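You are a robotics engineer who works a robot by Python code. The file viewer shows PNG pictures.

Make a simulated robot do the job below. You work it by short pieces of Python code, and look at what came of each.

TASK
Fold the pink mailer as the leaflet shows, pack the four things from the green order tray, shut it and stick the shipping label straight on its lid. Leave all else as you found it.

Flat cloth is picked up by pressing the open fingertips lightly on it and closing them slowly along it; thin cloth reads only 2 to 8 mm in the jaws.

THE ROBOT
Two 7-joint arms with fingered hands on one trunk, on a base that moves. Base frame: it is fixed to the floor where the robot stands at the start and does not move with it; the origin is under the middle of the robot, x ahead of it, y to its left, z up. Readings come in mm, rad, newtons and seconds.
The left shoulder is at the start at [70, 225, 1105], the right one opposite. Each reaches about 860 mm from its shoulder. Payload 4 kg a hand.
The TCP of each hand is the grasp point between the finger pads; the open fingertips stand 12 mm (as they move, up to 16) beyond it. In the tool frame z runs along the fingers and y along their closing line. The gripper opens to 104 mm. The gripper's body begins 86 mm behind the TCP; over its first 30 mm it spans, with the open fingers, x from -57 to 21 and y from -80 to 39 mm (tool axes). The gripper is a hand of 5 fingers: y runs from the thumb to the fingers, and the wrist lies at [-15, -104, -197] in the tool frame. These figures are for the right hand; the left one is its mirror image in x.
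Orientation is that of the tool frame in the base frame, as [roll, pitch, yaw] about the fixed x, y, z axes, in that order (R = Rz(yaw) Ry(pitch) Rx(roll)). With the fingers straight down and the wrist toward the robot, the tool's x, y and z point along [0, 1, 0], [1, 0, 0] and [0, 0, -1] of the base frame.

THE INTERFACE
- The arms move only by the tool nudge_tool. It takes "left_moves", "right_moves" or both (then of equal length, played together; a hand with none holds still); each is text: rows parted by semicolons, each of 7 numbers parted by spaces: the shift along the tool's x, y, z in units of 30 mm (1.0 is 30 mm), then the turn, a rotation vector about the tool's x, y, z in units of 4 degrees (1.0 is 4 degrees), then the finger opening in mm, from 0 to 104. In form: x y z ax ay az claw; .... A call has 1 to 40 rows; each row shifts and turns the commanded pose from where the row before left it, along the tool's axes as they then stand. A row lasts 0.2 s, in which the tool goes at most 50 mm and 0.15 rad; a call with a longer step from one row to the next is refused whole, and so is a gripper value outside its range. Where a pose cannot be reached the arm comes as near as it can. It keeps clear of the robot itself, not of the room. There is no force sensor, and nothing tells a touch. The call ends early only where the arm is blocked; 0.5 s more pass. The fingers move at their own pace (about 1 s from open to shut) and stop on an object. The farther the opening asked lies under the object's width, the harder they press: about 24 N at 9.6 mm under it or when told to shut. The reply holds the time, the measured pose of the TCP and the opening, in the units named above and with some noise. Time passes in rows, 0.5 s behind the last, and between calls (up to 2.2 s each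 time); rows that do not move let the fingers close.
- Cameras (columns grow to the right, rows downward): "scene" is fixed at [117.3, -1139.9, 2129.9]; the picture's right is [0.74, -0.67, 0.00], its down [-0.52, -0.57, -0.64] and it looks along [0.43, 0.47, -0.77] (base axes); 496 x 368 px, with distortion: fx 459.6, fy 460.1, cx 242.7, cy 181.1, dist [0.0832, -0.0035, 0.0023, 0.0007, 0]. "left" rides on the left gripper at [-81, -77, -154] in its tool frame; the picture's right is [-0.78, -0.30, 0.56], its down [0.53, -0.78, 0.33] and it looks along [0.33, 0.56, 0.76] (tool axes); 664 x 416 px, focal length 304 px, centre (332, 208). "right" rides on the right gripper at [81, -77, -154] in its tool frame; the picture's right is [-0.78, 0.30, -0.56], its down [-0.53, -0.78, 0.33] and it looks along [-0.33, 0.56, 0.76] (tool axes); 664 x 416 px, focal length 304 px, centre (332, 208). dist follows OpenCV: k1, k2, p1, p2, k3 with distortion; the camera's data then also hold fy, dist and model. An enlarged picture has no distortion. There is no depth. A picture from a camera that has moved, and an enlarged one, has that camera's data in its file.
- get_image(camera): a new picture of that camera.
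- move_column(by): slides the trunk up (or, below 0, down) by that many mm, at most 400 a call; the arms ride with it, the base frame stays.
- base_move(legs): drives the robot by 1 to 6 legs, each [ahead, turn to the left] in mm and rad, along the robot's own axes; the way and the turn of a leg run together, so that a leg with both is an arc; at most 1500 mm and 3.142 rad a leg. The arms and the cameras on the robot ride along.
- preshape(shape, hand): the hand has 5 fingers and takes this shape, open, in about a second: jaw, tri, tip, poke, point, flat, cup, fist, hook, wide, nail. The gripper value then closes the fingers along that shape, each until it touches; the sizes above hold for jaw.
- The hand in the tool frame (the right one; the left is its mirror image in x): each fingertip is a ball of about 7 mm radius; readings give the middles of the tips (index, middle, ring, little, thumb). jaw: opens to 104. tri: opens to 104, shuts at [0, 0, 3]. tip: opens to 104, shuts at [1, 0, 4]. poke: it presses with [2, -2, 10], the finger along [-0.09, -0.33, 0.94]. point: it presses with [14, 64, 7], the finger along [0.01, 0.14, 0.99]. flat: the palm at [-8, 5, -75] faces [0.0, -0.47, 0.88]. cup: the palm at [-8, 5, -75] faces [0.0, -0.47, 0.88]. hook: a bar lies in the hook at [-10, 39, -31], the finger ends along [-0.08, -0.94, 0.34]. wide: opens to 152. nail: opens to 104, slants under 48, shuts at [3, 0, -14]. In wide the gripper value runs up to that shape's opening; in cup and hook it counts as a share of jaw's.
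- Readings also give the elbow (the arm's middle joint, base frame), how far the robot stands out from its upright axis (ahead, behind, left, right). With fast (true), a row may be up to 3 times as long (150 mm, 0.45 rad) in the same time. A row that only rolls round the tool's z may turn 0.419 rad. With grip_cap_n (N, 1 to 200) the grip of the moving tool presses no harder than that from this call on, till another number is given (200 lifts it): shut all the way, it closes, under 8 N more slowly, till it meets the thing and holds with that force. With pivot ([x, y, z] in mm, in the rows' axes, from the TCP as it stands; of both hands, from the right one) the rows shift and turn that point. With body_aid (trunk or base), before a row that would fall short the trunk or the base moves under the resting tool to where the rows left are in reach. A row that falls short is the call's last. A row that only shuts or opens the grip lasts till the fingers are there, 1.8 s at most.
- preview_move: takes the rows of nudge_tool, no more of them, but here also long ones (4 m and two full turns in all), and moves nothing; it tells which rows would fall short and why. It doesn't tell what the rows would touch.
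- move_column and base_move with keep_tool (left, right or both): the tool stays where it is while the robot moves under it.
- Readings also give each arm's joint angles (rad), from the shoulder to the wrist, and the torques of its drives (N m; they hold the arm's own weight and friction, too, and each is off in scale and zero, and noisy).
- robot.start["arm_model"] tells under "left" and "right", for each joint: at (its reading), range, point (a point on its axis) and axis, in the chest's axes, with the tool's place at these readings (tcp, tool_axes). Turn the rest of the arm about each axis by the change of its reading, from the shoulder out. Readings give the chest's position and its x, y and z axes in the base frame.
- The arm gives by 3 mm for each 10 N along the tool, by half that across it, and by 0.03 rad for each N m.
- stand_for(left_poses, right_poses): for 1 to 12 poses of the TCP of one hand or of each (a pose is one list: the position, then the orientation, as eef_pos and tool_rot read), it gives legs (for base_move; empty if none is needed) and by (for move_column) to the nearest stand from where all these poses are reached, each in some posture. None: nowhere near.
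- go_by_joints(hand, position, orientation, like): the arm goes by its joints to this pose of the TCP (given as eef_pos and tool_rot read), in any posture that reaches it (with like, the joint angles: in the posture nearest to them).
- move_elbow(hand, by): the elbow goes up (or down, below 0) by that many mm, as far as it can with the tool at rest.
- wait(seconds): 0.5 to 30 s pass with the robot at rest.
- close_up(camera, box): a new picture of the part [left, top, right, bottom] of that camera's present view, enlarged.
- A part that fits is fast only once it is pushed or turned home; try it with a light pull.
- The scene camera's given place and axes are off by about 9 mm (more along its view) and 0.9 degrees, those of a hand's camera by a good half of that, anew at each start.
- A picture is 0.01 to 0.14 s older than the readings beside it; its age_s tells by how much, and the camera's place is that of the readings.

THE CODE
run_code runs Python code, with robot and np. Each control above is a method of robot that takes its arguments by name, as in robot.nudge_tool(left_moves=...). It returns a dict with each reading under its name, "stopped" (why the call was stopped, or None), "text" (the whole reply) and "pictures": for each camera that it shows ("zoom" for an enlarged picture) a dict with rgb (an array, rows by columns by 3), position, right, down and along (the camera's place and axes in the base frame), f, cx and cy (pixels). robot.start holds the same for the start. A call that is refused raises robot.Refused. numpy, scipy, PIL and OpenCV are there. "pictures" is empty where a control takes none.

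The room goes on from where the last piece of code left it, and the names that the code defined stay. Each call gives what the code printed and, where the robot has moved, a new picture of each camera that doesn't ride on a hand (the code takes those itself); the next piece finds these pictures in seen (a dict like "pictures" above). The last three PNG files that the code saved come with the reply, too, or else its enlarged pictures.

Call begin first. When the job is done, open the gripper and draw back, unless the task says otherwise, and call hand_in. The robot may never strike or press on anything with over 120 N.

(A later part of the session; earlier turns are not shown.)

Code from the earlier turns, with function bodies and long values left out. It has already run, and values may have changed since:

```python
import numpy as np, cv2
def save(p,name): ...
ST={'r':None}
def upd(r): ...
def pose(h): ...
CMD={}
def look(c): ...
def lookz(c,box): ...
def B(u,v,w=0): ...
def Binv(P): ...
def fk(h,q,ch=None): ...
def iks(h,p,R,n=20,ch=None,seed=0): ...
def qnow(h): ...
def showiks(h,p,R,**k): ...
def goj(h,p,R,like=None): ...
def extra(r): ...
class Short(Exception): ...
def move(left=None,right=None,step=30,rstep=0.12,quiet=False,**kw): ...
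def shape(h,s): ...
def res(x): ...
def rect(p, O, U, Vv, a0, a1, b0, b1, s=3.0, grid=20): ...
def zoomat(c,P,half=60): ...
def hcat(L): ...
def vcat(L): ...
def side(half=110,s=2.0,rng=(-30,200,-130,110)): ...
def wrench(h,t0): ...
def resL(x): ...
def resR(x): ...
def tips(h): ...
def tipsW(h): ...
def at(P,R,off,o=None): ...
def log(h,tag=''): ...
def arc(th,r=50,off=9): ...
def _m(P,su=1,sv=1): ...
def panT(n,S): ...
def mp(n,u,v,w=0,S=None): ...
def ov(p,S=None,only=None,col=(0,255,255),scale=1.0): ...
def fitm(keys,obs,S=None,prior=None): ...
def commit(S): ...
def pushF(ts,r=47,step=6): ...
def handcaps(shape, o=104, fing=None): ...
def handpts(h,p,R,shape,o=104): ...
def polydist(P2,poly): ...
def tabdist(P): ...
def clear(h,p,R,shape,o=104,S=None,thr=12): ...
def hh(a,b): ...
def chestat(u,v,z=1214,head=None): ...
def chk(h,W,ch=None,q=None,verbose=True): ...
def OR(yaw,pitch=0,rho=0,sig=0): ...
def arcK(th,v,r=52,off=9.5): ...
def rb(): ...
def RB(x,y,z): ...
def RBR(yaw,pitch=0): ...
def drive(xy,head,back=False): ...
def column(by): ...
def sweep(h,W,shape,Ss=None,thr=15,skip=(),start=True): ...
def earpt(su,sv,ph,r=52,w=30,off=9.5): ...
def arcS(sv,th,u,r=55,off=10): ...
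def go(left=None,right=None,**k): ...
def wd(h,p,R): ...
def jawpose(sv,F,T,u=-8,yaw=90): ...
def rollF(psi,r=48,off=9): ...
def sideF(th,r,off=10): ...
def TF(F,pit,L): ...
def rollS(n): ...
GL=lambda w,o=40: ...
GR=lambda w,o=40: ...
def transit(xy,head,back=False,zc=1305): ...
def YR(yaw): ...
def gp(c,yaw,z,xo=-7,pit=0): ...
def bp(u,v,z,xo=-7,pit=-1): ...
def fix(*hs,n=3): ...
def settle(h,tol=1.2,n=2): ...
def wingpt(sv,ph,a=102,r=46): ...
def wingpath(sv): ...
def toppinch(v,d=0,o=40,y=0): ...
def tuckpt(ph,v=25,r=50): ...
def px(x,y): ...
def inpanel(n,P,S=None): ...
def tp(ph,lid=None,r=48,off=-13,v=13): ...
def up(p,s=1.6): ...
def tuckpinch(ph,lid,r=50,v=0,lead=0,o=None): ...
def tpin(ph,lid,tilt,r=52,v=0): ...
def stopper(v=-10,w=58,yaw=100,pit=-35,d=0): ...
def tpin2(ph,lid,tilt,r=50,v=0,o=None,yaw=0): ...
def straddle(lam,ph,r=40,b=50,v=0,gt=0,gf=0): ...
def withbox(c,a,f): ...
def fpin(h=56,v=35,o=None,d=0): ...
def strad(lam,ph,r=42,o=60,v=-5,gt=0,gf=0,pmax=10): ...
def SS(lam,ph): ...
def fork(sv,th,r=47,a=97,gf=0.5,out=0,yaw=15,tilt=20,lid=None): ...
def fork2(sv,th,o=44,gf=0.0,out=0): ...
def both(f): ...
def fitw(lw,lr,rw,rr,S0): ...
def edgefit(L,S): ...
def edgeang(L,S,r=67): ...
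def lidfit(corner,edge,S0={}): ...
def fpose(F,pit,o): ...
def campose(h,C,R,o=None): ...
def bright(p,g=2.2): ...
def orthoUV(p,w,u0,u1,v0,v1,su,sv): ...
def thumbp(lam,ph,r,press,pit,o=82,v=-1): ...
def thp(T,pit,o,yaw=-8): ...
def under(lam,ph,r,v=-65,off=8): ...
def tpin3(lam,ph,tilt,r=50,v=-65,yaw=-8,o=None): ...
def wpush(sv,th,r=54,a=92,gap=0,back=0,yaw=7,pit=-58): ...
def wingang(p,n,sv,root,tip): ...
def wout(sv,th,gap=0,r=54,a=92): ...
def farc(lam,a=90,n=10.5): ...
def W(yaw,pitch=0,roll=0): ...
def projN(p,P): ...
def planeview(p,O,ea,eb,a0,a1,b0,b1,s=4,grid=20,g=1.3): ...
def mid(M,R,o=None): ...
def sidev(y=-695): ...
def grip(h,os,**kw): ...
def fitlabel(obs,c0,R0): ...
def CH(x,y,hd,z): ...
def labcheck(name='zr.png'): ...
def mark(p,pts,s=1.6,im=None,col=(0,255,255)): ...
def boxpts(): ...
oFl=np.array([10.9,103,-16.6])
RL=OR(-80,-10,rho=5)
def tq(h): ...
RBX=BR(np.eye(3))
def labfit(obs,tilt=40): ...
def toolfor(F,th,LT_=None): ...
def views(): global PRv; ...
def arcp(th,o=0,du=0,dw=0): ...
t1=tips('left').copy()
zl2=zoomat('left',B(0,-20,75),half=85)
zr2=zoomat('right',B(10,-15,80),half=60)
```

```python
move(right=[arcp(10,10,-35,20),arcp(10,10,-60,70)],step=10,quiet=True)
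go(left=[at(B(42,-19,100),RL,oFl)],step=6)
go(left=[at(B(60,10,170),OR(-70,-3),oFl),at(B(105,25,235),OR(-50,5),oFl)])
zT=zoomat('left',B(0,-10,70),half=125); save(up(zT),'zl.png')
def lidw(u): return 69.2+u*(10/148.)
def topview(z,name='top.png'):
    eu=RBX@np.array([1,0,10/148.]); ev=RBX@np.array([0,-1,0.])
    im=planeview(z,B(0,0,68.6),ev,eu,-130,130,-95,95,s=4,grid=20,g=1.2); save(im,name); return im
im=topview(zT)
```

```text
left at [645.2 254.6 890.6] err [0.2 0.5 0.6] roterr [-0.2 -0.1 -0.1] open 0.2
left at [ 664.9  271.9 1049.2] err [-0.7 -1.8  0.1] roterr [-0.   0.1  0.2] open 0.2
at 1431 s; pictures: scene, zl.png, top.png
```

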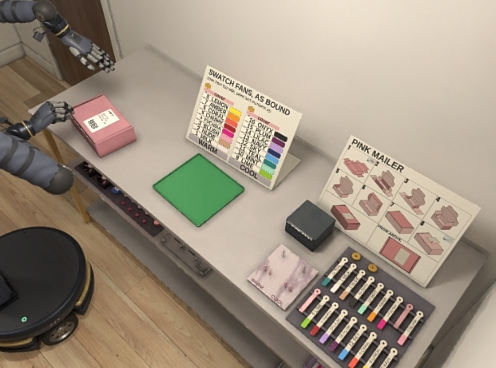

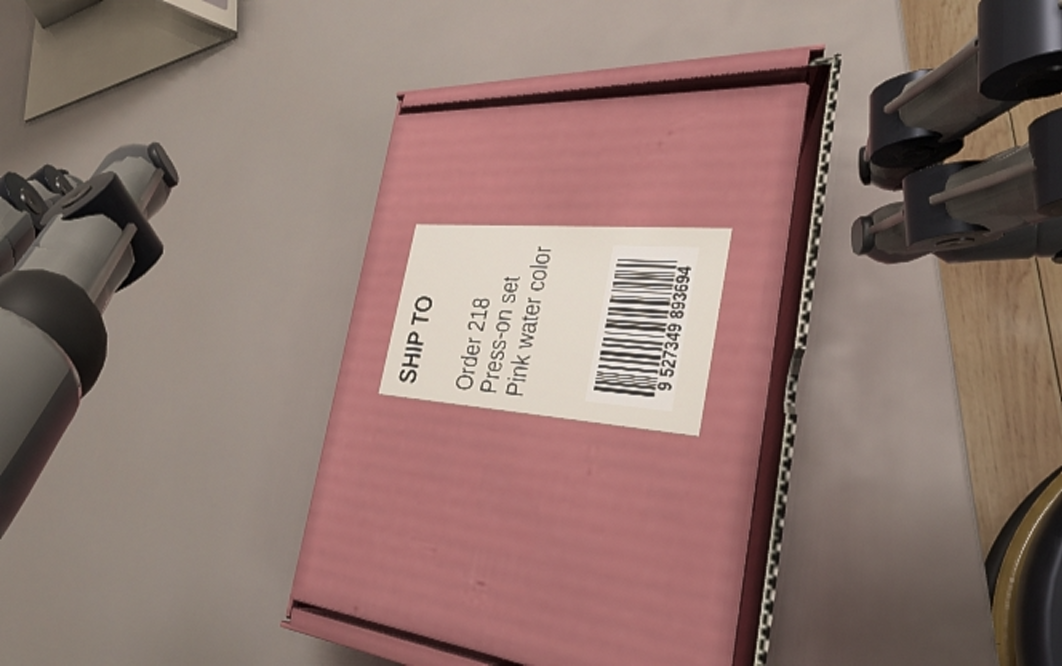

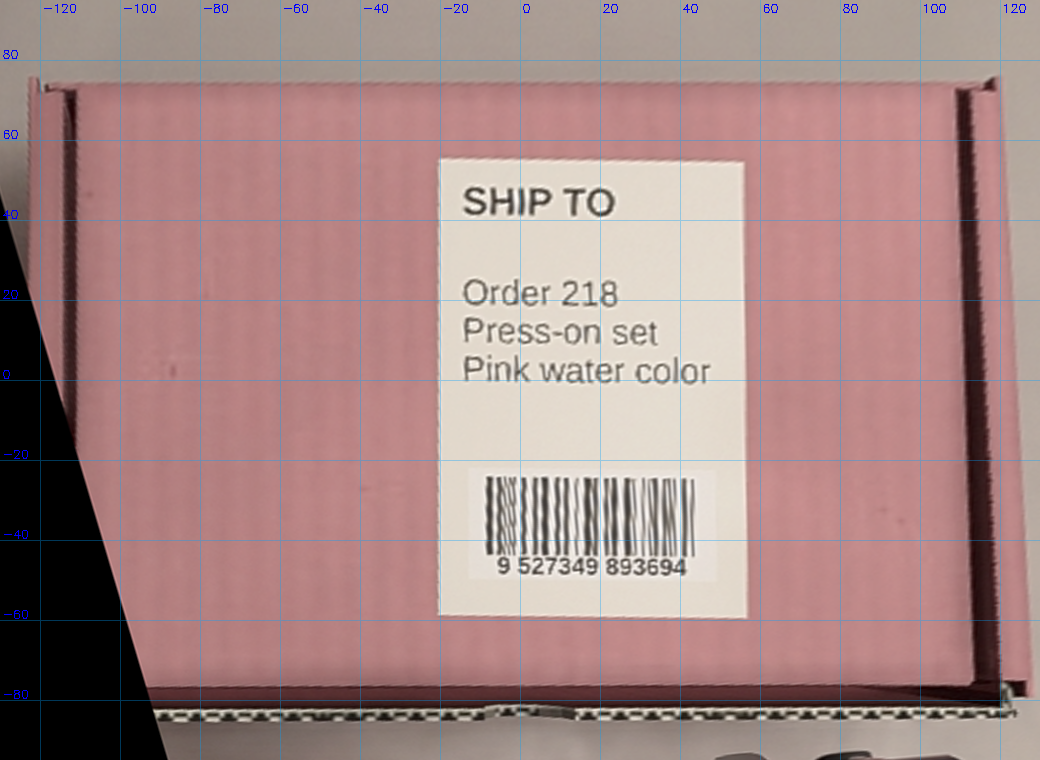

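```python
def avgq(h,n=3):
    T=[];Ps=[]
    for i in range(n):
        upd(robot.wait(seconds=0.5)); T.append(ST['r'][h+'_joint torques']); P,R=pose(h); Ps.append(P)
    return np.mean(T,0),np.mean(Ps,0)
def fz(h,dT,Pc):
    q=qnow(h); out=fk(h,q); J=[]
    e=1e-4; P0_,R0_=out[0],out[1]; off=R0_.T@(Pc-P0_)
    for i in range(7):
        q2=np.array(q,float).copy(); q2[i]+=e; o2=fk(h,q2); J.append(((o2[0]+o2[1]@off)-Pc)/e/1000)
    J=np.array(J); wgt=np.array([1/0.7,1/0.7,1/0.5,1/0.5,1/0.15,1/0.12,1/0.1])
    return np.linalg.lstsq(J*wgt[:,None],-dT*wgt,rcond=None)[0]
RL0=OR(-88,-12,rho=-2)
go(left=[at(B(40,0,140),OR(-80,-8),oFl),at(B(20,-22,92),RL0,oFl)],step=15)
T0,_=avgq('left'); t2=tips('left').copy(); print([np.round(Binv(t),1) for t in tipsW('left')])
for w in (76,72,68):
    move(left=[at(B(20,-22,w),RL0,oFl)],quiet=True,step=3)
    T,P=avgq('left',2); R=pose('left')[1]
    print(w,'err',np.round(P-CMD['left'][0],1),'F',np.round(fz('left',T-T0,B(20,-18,75)),1),'tips',[np.round(Binv(t),1) for t in tipsW('left')[:3]])
zr2=zoomat('right',B(0,-15,75),half=80); save(up(zr2),'zr.png')
zl2=zoomat('left',B(-20,-20,70),half=90); save(up(zl2),'zl.png')
```

```text
left at [643.1 253.9 877.1] err [2.5 0.6 1.5] roterr [ 0.2 -0.2  0.1] open 0.2
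[array([ -0.3, -15.2,  97.9]), array([ 21.5, -24. ,  95.1]), array([ 43.4, -14.3,  98.6]), array([ 65.1,  10.2, 107.1]), array([-32.3,  28.9, 110.2])]
76 err [1.2 0.5 0.4] F [0.2 0.2 0.5] tips [array([ -1., -15.,  82.]), array([ 20.8, -23.8,  79.2]), array([ 42.7, -14.1,  82.7])]
72 err [ 1.1 -0.4  2.8] F [ 0.2 -0.9  2.1] tips [array([ -1.1, -15.4,  81.3]), array([ 20.4, -24.2,  79.7]), array([ 42.6, -14.6,  82. ])]
68 err [1.6 1.4 3.3] F [0.  0.5 6.3] tips [array([ -2.8, -12.5,  78.6]), array([ 21.1, -23.5,  77.7]), array([ 42.6, -12.5,  79.4])]
at 1442 s; pictures: scene, zr.png, zl.png
```

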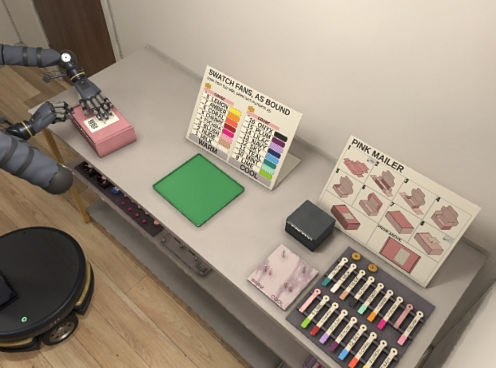

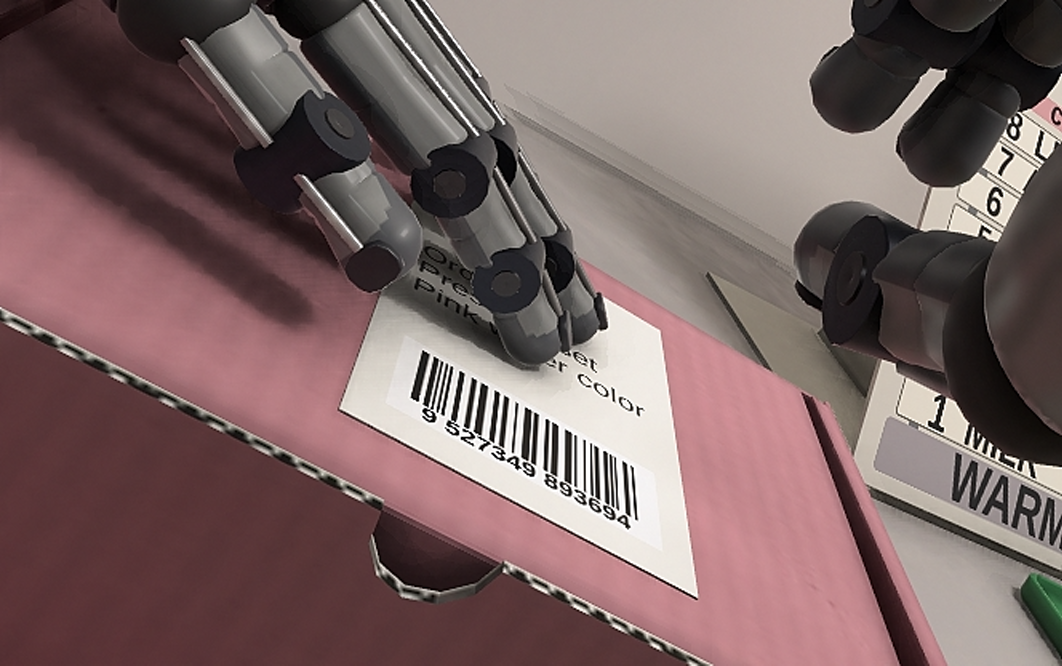

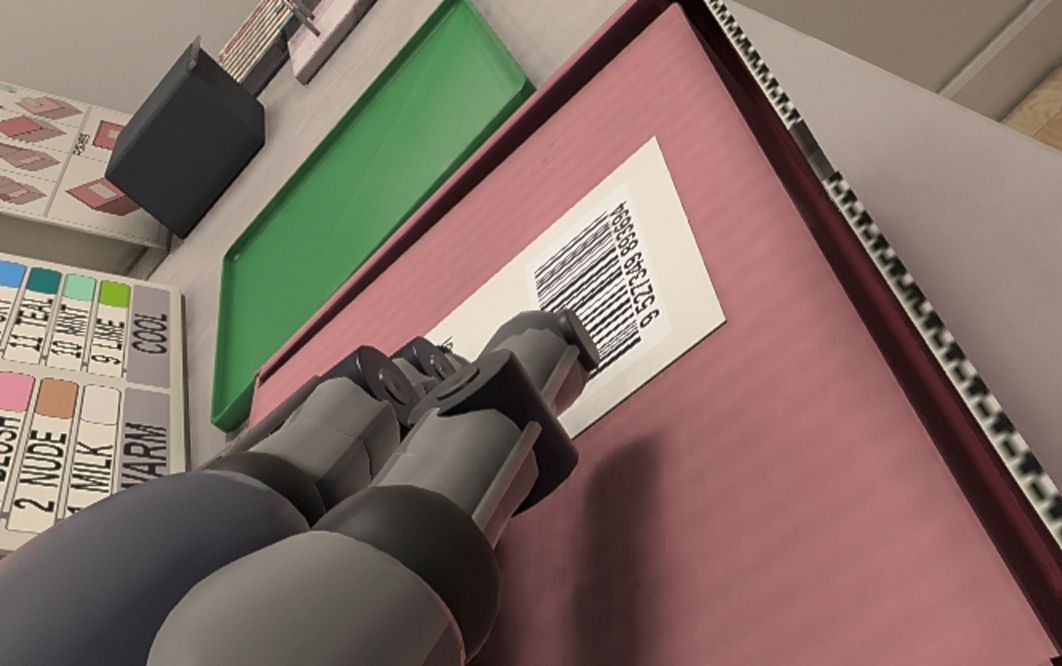

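```python
def pressL(u,v,R,Fmax=9,w0=None,wmin=None):
    wl=69.6+u*0.055
    go(left=[at(B(u,v,wl+22),R,oFl)],step=12,quiet=True)
    T0,_=avgq('left',2); w=wl+2
    while True:
        move(left=[at(B(u,v,w),R,oFl)],quiet=True,step=4)
        T,P=avgq('left',2); F=fz('left',T-T0,B(u,v+4,wl+5))
        print((u,v),round(w,1),'err',np.round(P-CMD['left'][0],1),'F',np.round(F,1),'tips w',[np.round(Binv(t)[2],1) for t in tipsW('left')[:3]])
        if F[2]>Fmax or w<wl-7.5: break
        w-=2.5 if F[2]<Fmax-3.5 else 1.5
    z=zoomat('right',B(-20,-15,70),half=70)
    go(left=[at(B(u,v,wl+22),R,oFl)],step=6,quiet=True)
    return z
move(left=[at(B(20,-22,65.5),RL0,oFl)],quiet=True,step=3)
T,P=avgq('left',3); print('F',np.round(fz('left',T-T0,B(20,-18,75)),1),[np.round(Binv(t),1) for t in tipsW('left')[:3]])
za=zoomat('right',B(-20,-15,70),half=70)
go(left=[at(B(20,-22,95),RL0,oFl)],step=6)
zb=zoomat('right',B(-20,-15,70),half=70)
save(up(za),'za.png'); save(up(zb),'zb.png')
print('hand gap',hh(handpts('left',*at(B(-25,-22,70),RL0,oFl)[:2],'jaw',104),handpts('right',*CMD['right'][:2],'tri',10)) if False else np.round(Binv(CMD['right'][0])))
```

```text
F [ 0.3 -0.9  9.2] [array([ -3. , -13.6,  77.7]), array([ 20.7, -23.4,  78. ]), array([ 41.9, -14.2,  81.1])]
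left at [642.8 253.9 878.4] err [ 2.2  0.6 -0.2] roterr [ 0.  -0.2 -0.1] open 0.0
hand gap [-103.  -17.  162.]
at 1445 s; pictures: scene, za.png, zb.png
```

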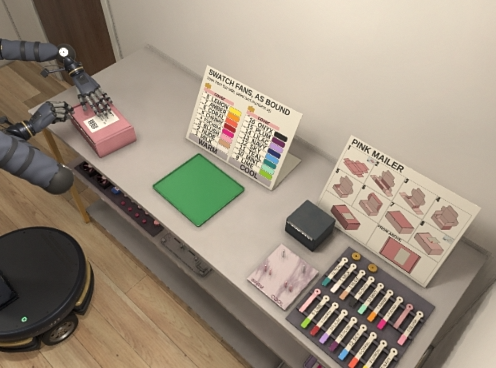

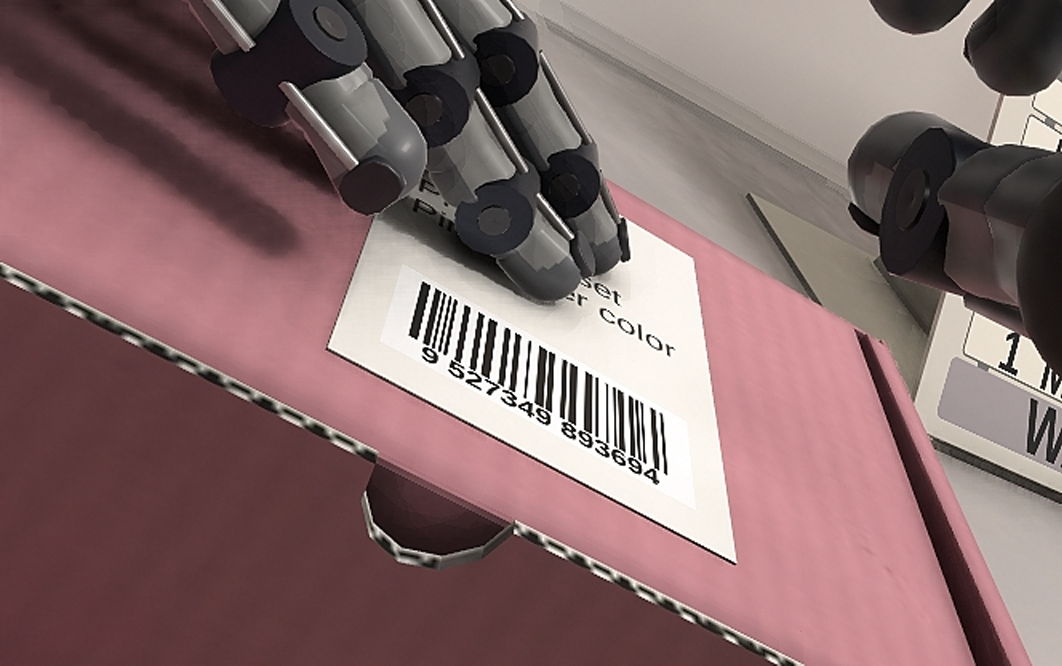

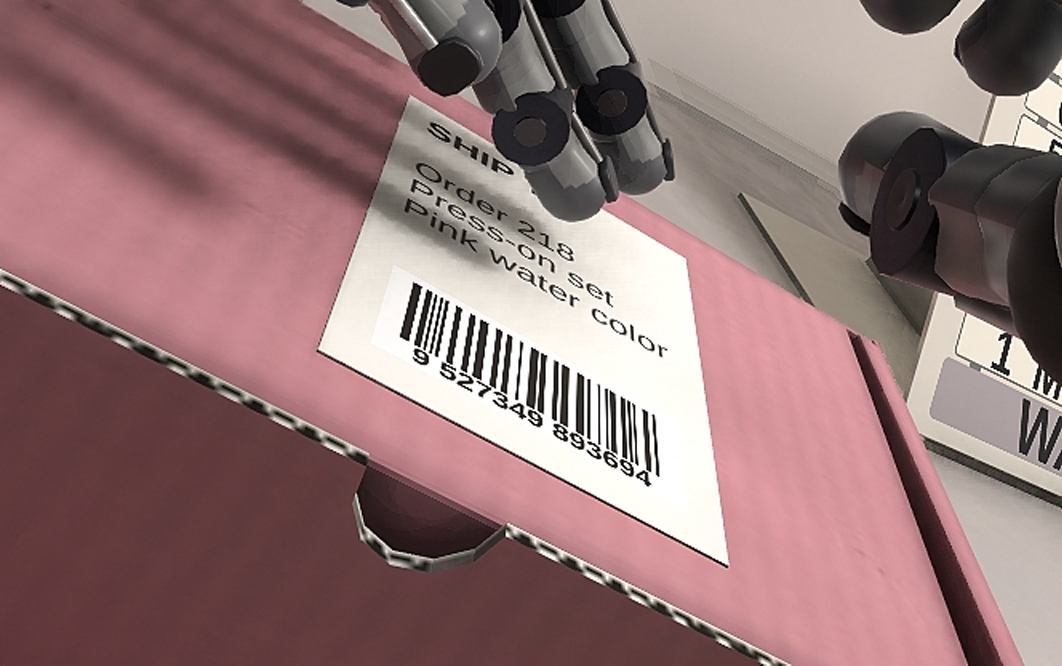

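```python
RL1=OR(-90,-6,rho=-2)
print([np.round(RBX.T@RL1@(t-oFl),1) for t in tips('left')])
z1_=pressL(-22,-22,RL1,Fmax=8.5); save(up(z1_),'za.png')
```

```text
[array([-21.3,  12.7,  -0.4]), array([-0.1, -1.4,  1.7]), array([21.9,  6. ,  7.2]), array([44.3, 28.8, 18. ]), array([-52.4,  50.2,  23.7])]
(-22, -22) 70.4 err [1.6 1.1 0.4] F [ 0.2 -0.4  2.2] tips w [np.float64(78.7), np.float64(76.3), np.float64(79.1)]
(-22, -22) 67.9 err [0.8 0.6 3. ] F [ 0.3 -0.1  4.9] tips w [np.float64(79.8), np.float64(76.8), np.float64(80.3)]
(-22, -22) 65.4 err [0.7 0.1 4.4] F [ 0.1 -0.5  7. ] tips w [np.float64(79.6), np.float64(76.8), np.float64(80.2)]
(-22, -22) 63.9 err [ 1.9 -0.9  5.5] F [-0.  -0.   8.7] tips w [np.float64(79.0), np.float64(75.8), np.float64(79.7)]
at 1457 s; pictures: scene, za.png
```

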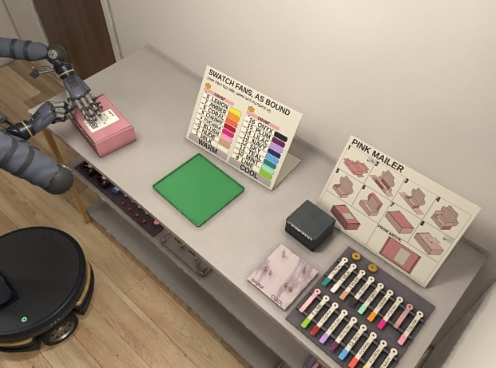

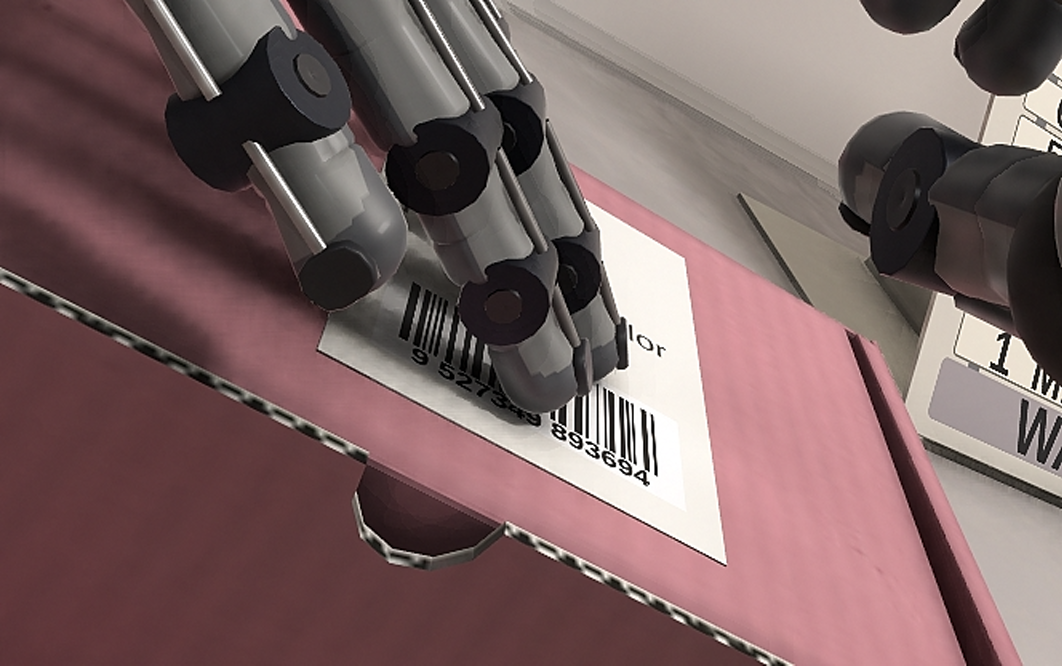

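```python
def pressQ(u,v,R,depth=5.0):
    wl=69.6+u*0.055
    go(left=[at(B(u,v,wl+22),R,oFl)],step=14,quiet=True); T0,_=avgq('left',1)
    move(left=[at(B(u,v,wl+4),R,oFl)],quiet=True,step=8)
    move(left=[at(B(u,v,wl-depth),R,oFl)],quiet=True,step=3)
    T,P=avgq('left',2); print((u,v),'F',np.round(fz('left',T-T0,B(u,v+4,wl+5)),1),'mid tip',np.round(Binv(tipsW('left')[1]),1))
    go(left=[at(B(u,v,wl+22),R,oFl)],step=8,quiet=True)
RL2=OR(-90,-4,rho=0)
for uv in ((-42,-44),(-42,6),(0,-19),(41,6),(41,-44)): pressQ(*uv,RL2,4.5)
go(left=[at(B(60,10,170),OR(-70,-3),oFl),at(B(105,25,235),OR(-50,5),oFl)])
zT2=zoomat('left',B(0,-10,70),half=125); save(up(zT2),'zl.png')
def topview(z,name='top.png',sl=0.042,w=69.4):
    eu=RBX@np.array([1,0,sl]); ev=RBX@np.array([0,-1,0.])
    im=planeview(z,B(0,0,w),ev,eu,-130,130,-95,95,s=4,grid=20,g=1.2); save(im,name); return im
im=topview(zT2)
```

```text
(-42, -44) F [-0.1 -0.1  7.4] mid tip [-39.9 -49.6  75. ]
(-42, 6) F [-0.2  0.5  6.7] mid tip [-40.9   1.4  75.2]
(0, -19) F [-0.2  1.6  6.1] mid tip [  1.  -22.1  77.3]
(41, 6) F [0.3 0.2 4.9] mid tip [43.1  2.  77.1]
(41, -44) F [0.3 0.2 4.8] mid tip [ 43.  -49.8  78.1]
left at [ 666.7  272.  1050.2] err [ 1.1 -1.7  1.1] roterr [-0.  -0.4  0.4] open 0.1
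at 1489 s; pictures: scene, zl.png, top.png
```

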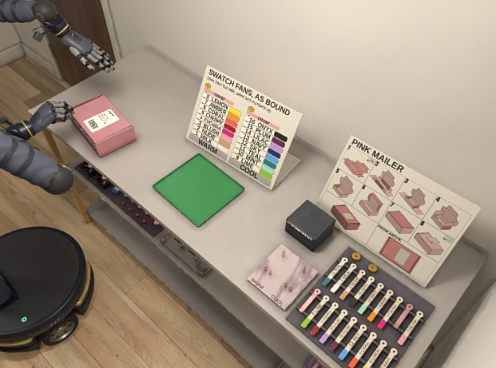

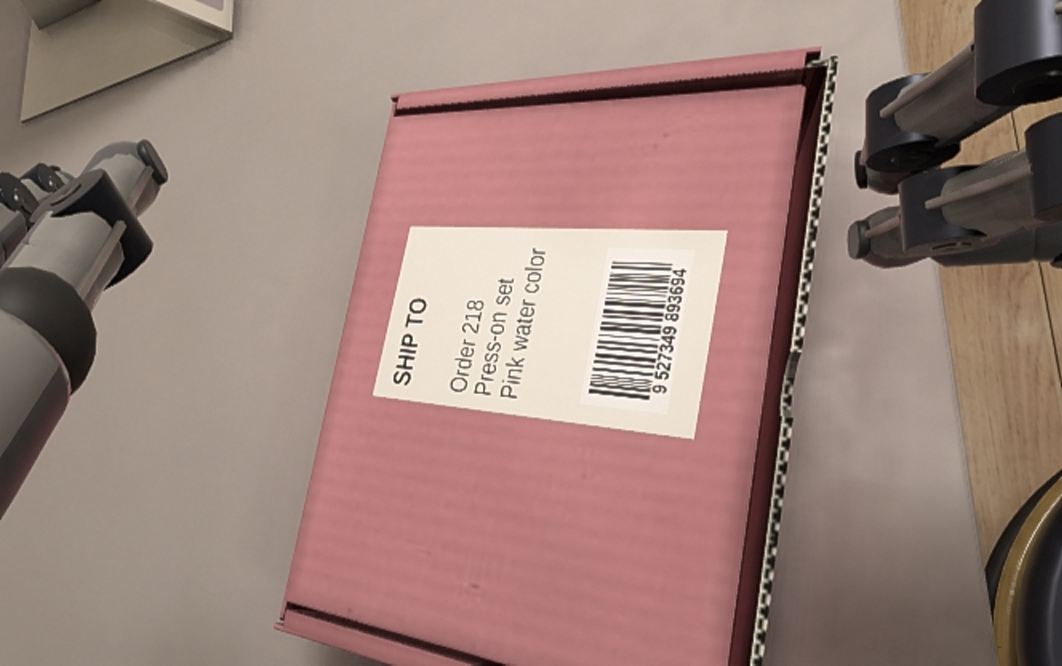

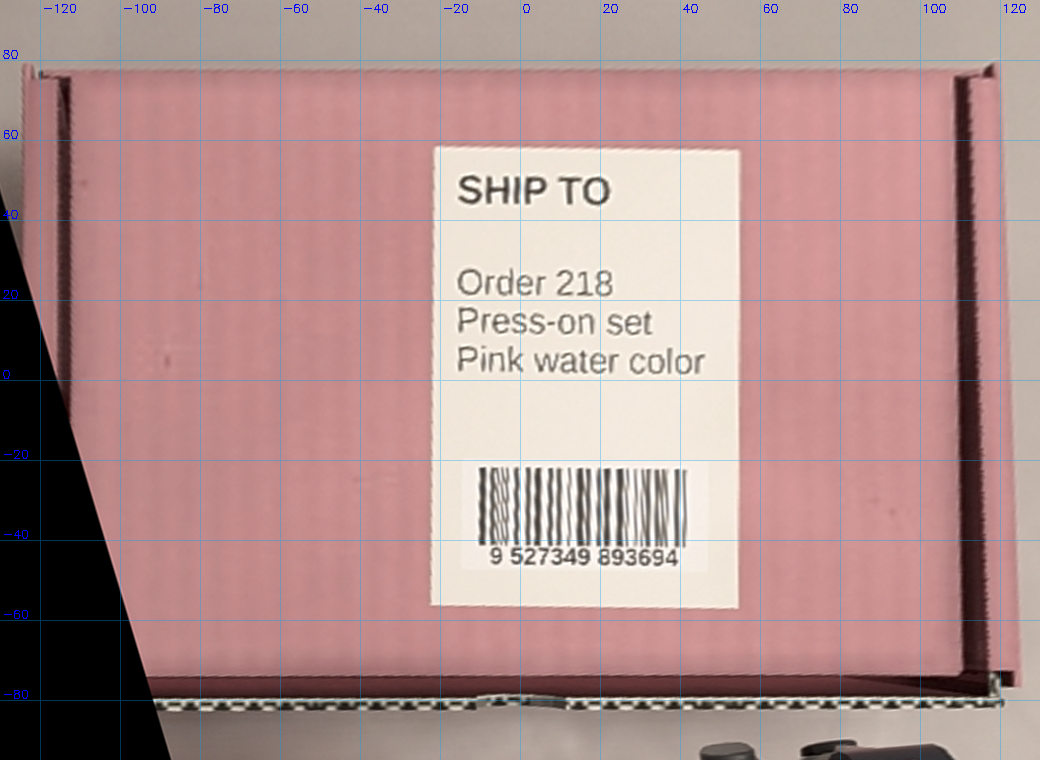

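```python
go(left=[at(B(60,10,170),OR(-70,-3),oFl),at(B(10,-25,92),RL2,oFl)],step=20)
T0,_=avgq('left',2)
move(left=[at(B(10,-25,71.5),RL2,oFl)],quiet=True,step=4)
T,P=avgq('left',2); print('F',np.round(fz('left',T-T0,B(10,-22,75)),1),np.round(Binv(tipsW('left')[1]),1))
za=lookz('right',[130,230,330,355]) ; 
box_=None
P_,R_=pose('right'); pfull=look('right'); u_,v_=projN(pfull,B(-10,-20,70)); box_=[int(u_-100),int(v_-62),int(u_+100),int(v_+63)]; print(box_)
za=lookz('right',box_)
move(left=[at(B(10,-16,71.5),RL2,oFl)],quiet=True,step=1.5)
T,P=avgq('left',1); print('F',np.round(fz('left',T-T0,B(10,-14,75)),1),np.round(Binv(tipsW('left')[1]),1))
zb=lookz('right',box_)
move(left=[at(B(10,-16,95),RL2,oFl)],quiet=True,step=5)
zc=lookz('right',box_)
save(up(za),'za.png'); save(up(zb),'zb.png'); save(up(zc),'zc.png')
```

```text
left at [633.  254.8 891.8] err [ 0.1 -1.   1.8] roterr [-0.1 -0.1 -0. ] open 0.1
F [0.2 1.  2.8] [ 12.1 -29.6  79.1]
[151, 251, 351, 376]
F [ 0.1 -1.4  2.5] [ 10.  -18.2  78.8]
at 1498 s; pictures: scene, za.png, zb.png, zc.png
```

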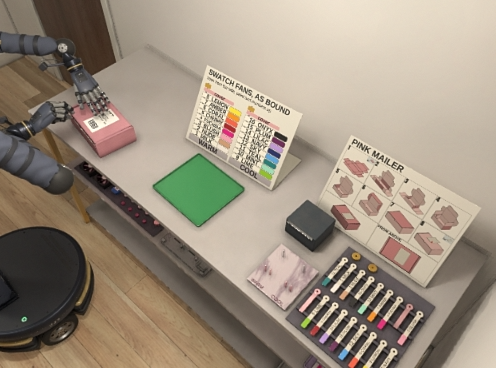

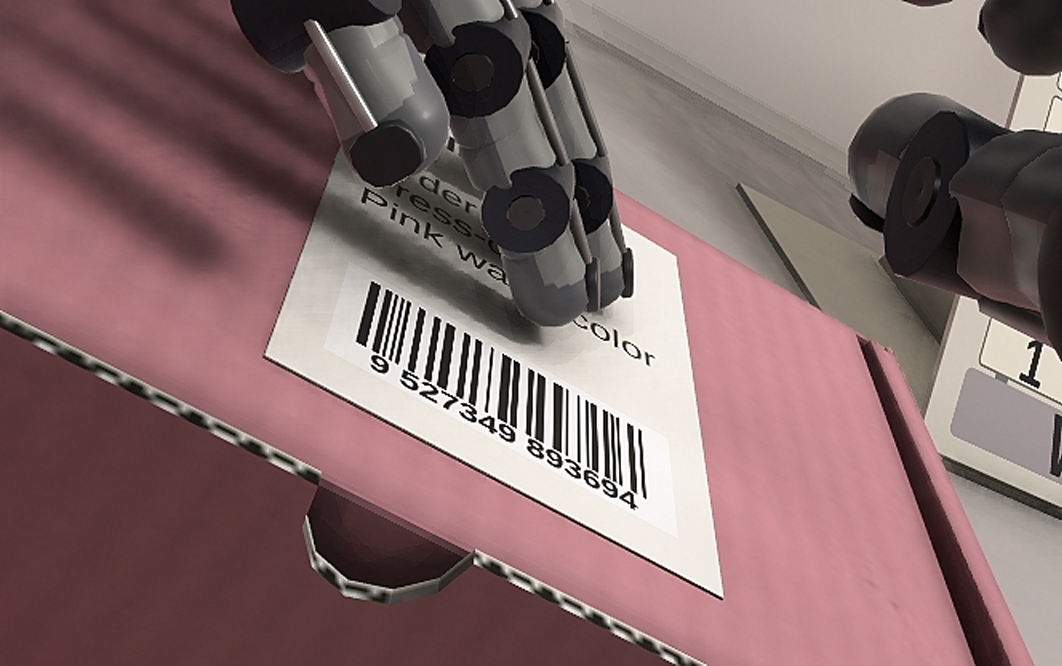

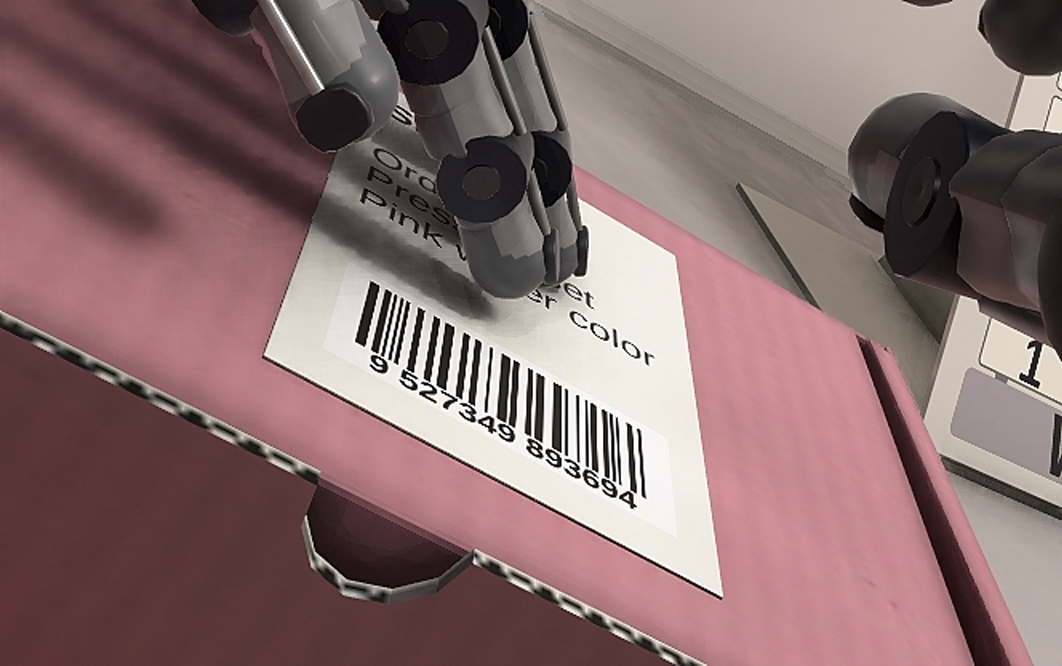

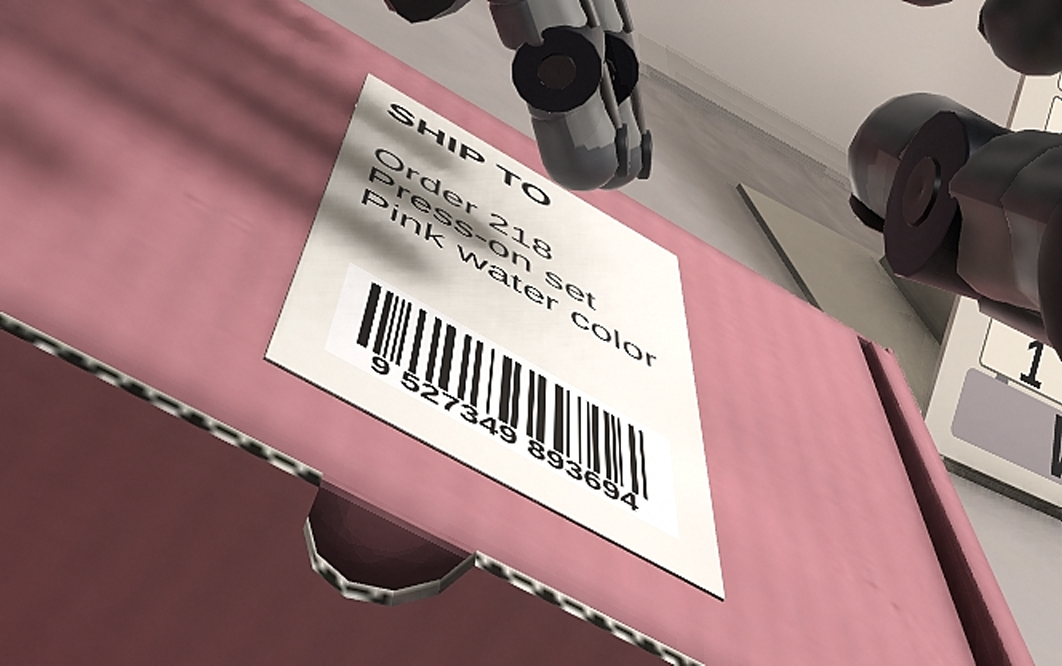

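```python
go(left=[at(B(4,-23,92),RL1,oFl)],step=10,quiet=True); T0,_=avgq('left',2)
for w in (70,65,62,60,58):
    move(left=[at(B(4,-23,w),RL1,oFl)],quiet=True,step=3)
    T,P=avgq('left',2); F=fz('left',T-T0,B(4,-20,75)); print(w,np.round(F,1),[np.round(Binv(t)[2],1) for t in tipsW('left')])
    if F[2]>13: break
zb=lookz('right',box_); save(up(zb),'zb.png')
go(left=[at(B(4,-23,92),RL1,oFl)],step=5,quiet=True)
for u in (42,14,-14,-42):
    wl=69.6+u*0.055
    move(left=[at(B(u,-44,wl+20),RL2,oFl)],step=15,quiet=True)
    move(left=[at(B(u,-44,wl+1.5),RL2,oFl)],step=5,quiet=True)
    move(left=[at(B(u,10,wl+1.5),RL2,oFl),at(B(u,12,wl+20),RL2,oFl)],step=5,quiet=True)
go(left=[at(B(60,10,170),OR(-70,-3),oFl),at(B(105,25,235),OR(-50,5),oFl)])
zT3=zoomat('left',B(0,-10,70),half=130); im=topview(zT3)
zc=lookz('right',box_); save(up(zc),'zc.png')
```

```text
70 [0.4 1.8 3.7] [np.float64(79.9), np.float64(77.1), np.float64(81.1), np.float64(91.4), np.float64(96.3)]
65 [-0.1  1.9  7. ] [np.float64(78.2), np.float64(76.0), np.float64(79.6), np.float64(89.4), np.float64(93.4)]
62 [0.3 0.  8.9] [np.float64(77.4), np.float64(78.1), np.float64(79.5), np.float64(88.5), np.float64(92.7)]
60 [ 0.2  2.4 12.2] [np.float64(78.4), np.float64(75.6), np.float64(80.0), np.float64(89.8), np.float64(93.5)]
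58 [ 0.4 -0.1 12.3] [np.float64(77.6), np.float64(76.1), np.float64(79.7), np.float64(90.0), np.float64(93.4)]
left at [ 667.5  271.9 1047.8] err [ 1.9 -1.8 -1.3] roterr [ 0.1 -0.3  0.2] open 95.9
at 1540 s; pictures: scene, zb.png, top.png, zc.png
```

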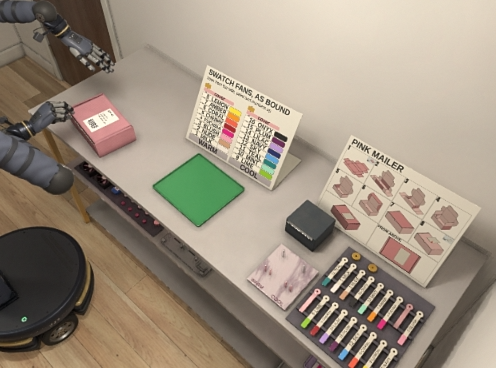

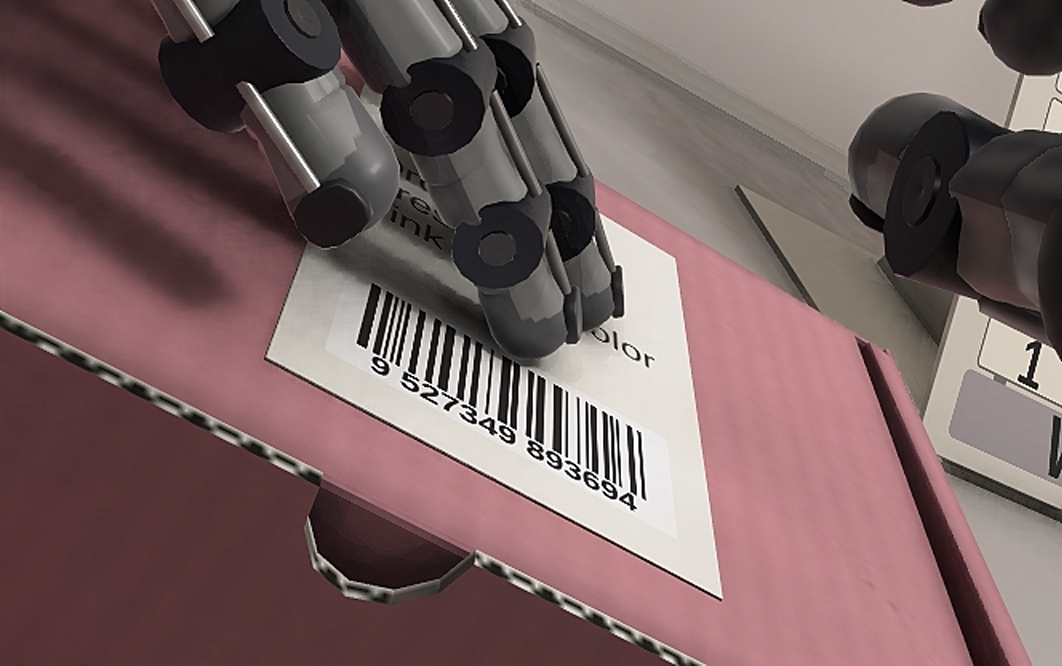

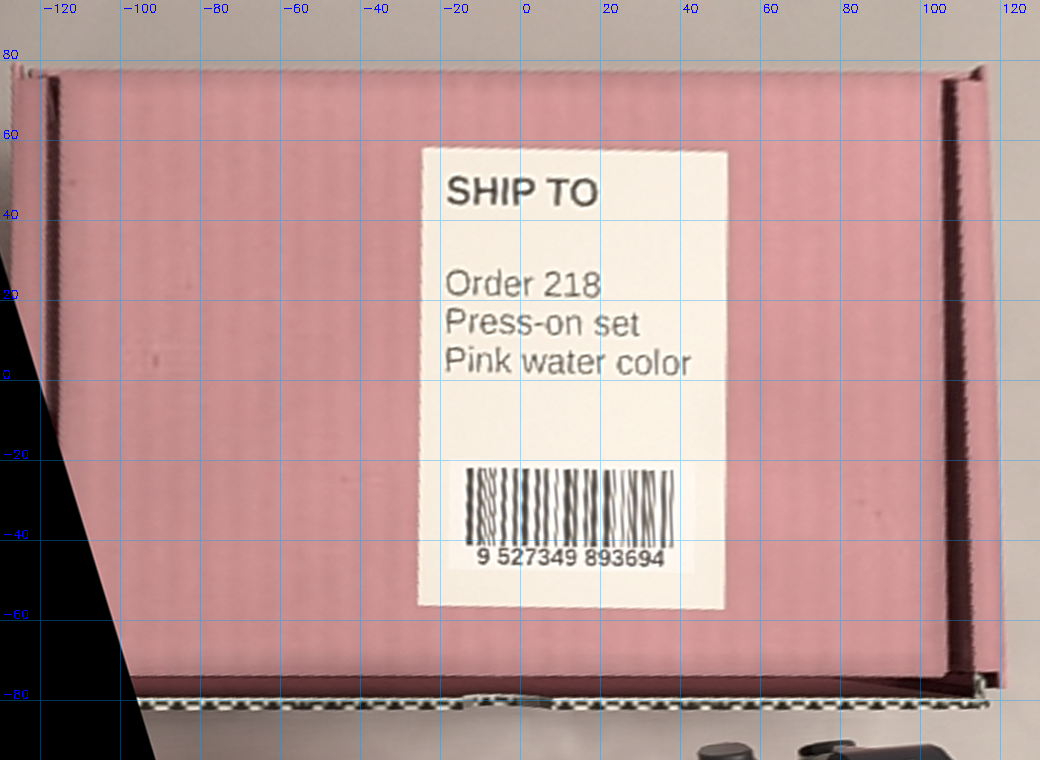

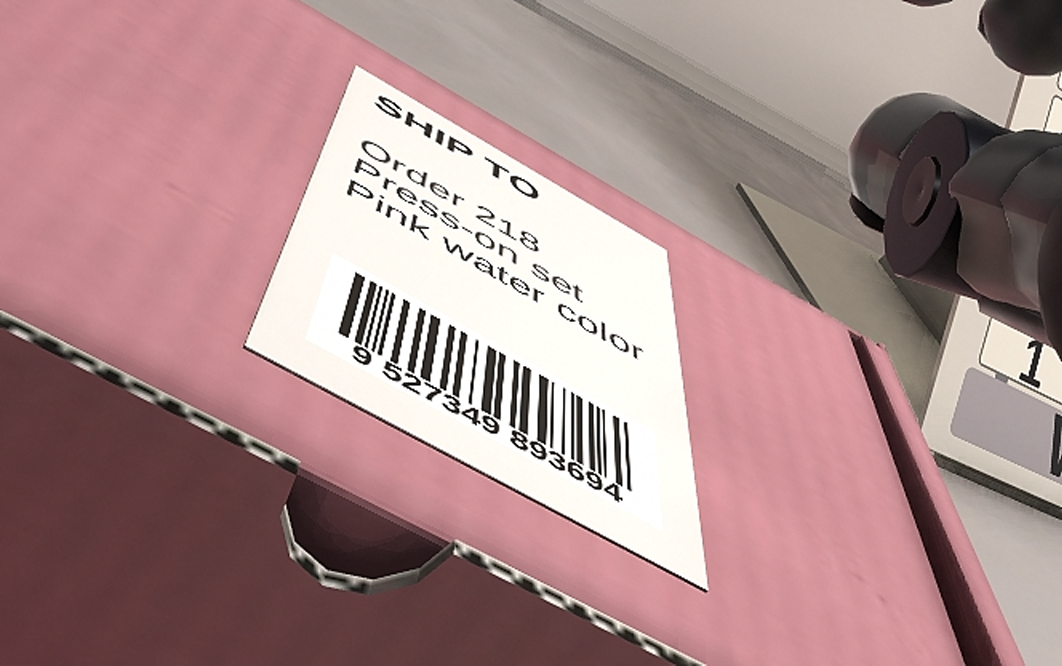

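```python
go(right=[(np.array([560,60,1080.]),W(5,-30),104),(RB(500,-220,1150),RBR(15,-5),104)])
go(left=[(np.array([620,420,1130.]),W(-35,0)),(RB(480,230,1170),RBR(-15))])
shape('left','jaw'); shape('right','jaw')
move(left=[(CMD['left'][0],CMD['left'][1],104)],right=[(CMD['right'][0],CMD['right'][1],104)],grip_cap_n=200)
upd(robot.wait(seconds=8))
ps=look('scene'); s0=robot.start['pictures']['scene']
save(hcat([up(s0,1.6),up(ps,1.6)]),'cmp.png')
pl=look('left'); save(up(pl),'l.png')
zs=lookz('scene',[60,80,160,165]); save(up(zs),'zs.png')
print(ST['r']['left_opening'],ST['r']['right_opening'])
```

```text
right at [ 595.8    4.  1149.6] err [-1.6 -2.4 -0.4] roterr [-0.1  0.1  0.1] open 98.9
left at [ 574.7  454.2 1169. ] err [-1.3 -2.1 -1. ] roterr [ 0.1 -0.6 -0.1] open 95.9
left jaw 97.2 [[-6.1, 61.2, 2.0], [11.3, 61.0, 4.3], [27.8, 67.4, -1.9], [44.7, 63.0, -23.0], [-10.8, -52.1, 3.6]]
right jaw 99.3 [[6.7, 59.0, 2.5], [-10.9, 59.0, 4.4], [-27.9, 49.7, 1.6], [-43.6, 48.1, -15.4], [0.2, -61.0, 2.3]]
left at [ 575.9  454.1 1167.9] err [-0.1 -2.2 -2.1] roterr [ 0.2 -0.5 -0.1] open 102.9
right at [ 596.6    4.7 1150.1] err [-0.8 -1.7  0.1] roterr [-0.1  0.1  0.1] open 99.3
102.9 99.3
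at 1555 s; pictures: scene, cmp.png, l.png, zs.png
```

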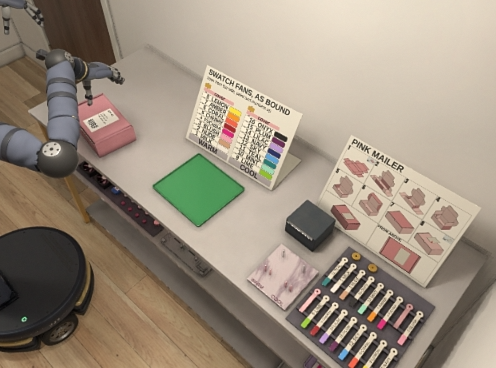

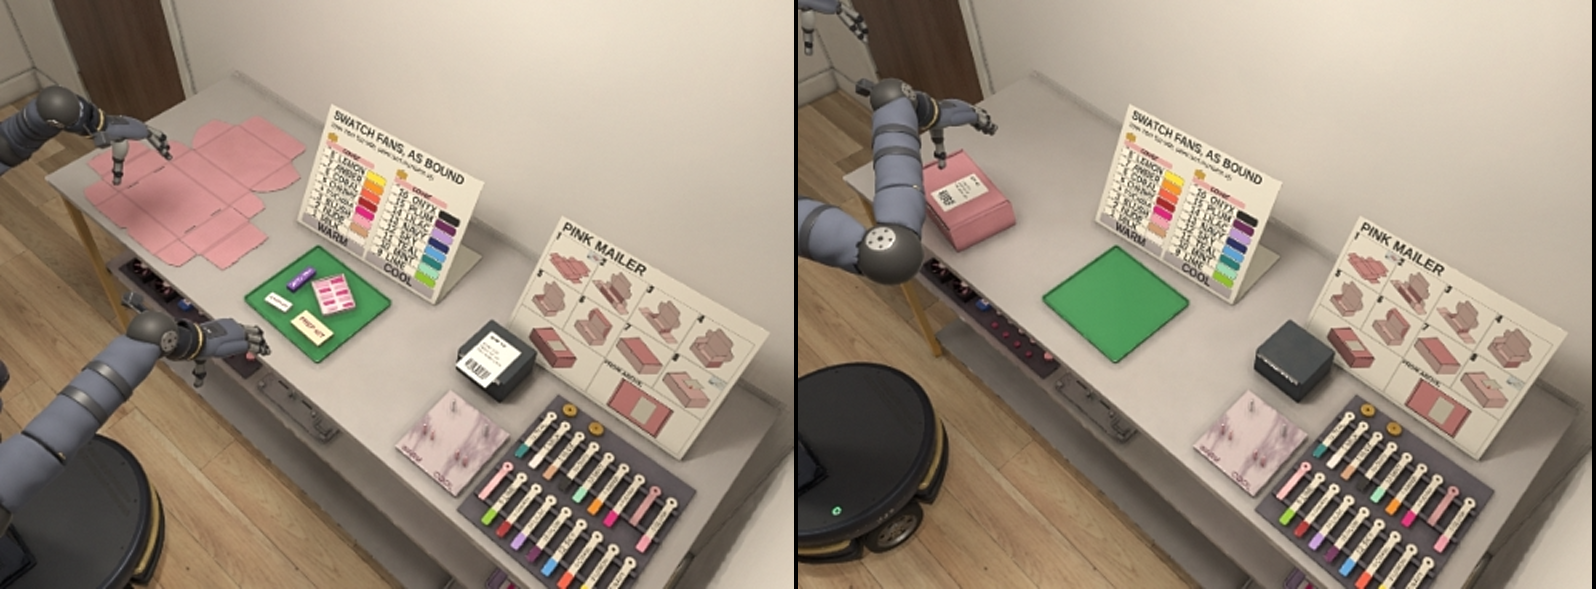

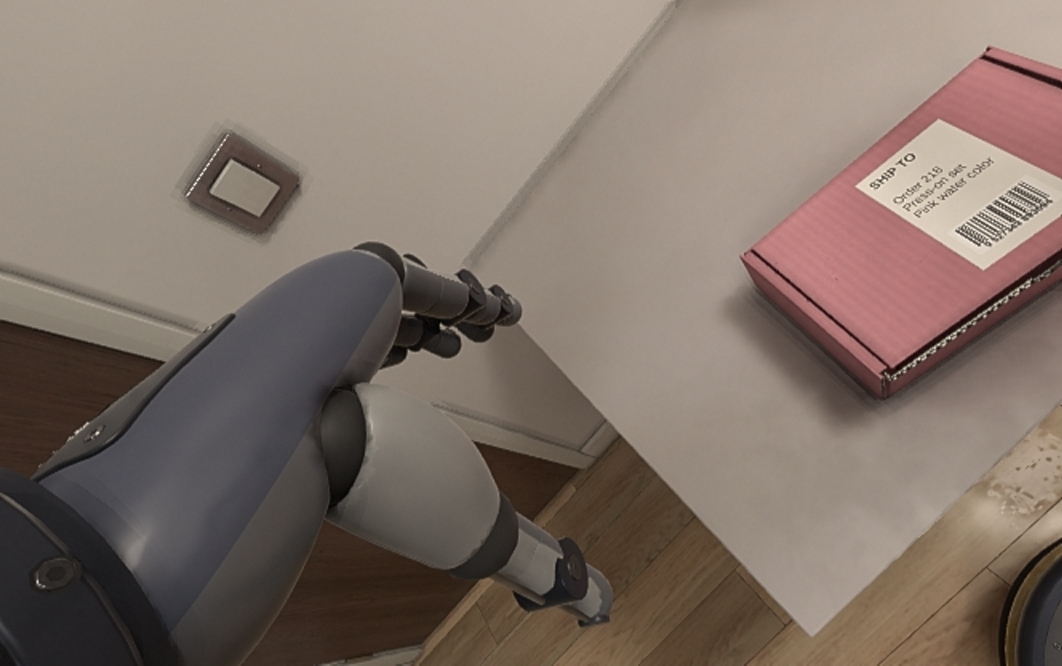

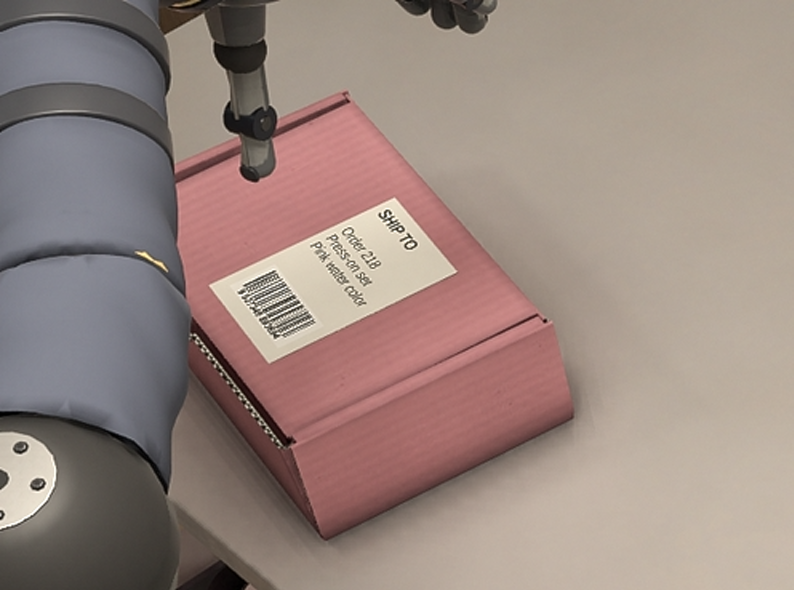

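Request:
hand_in()

```text
Handed in.
```

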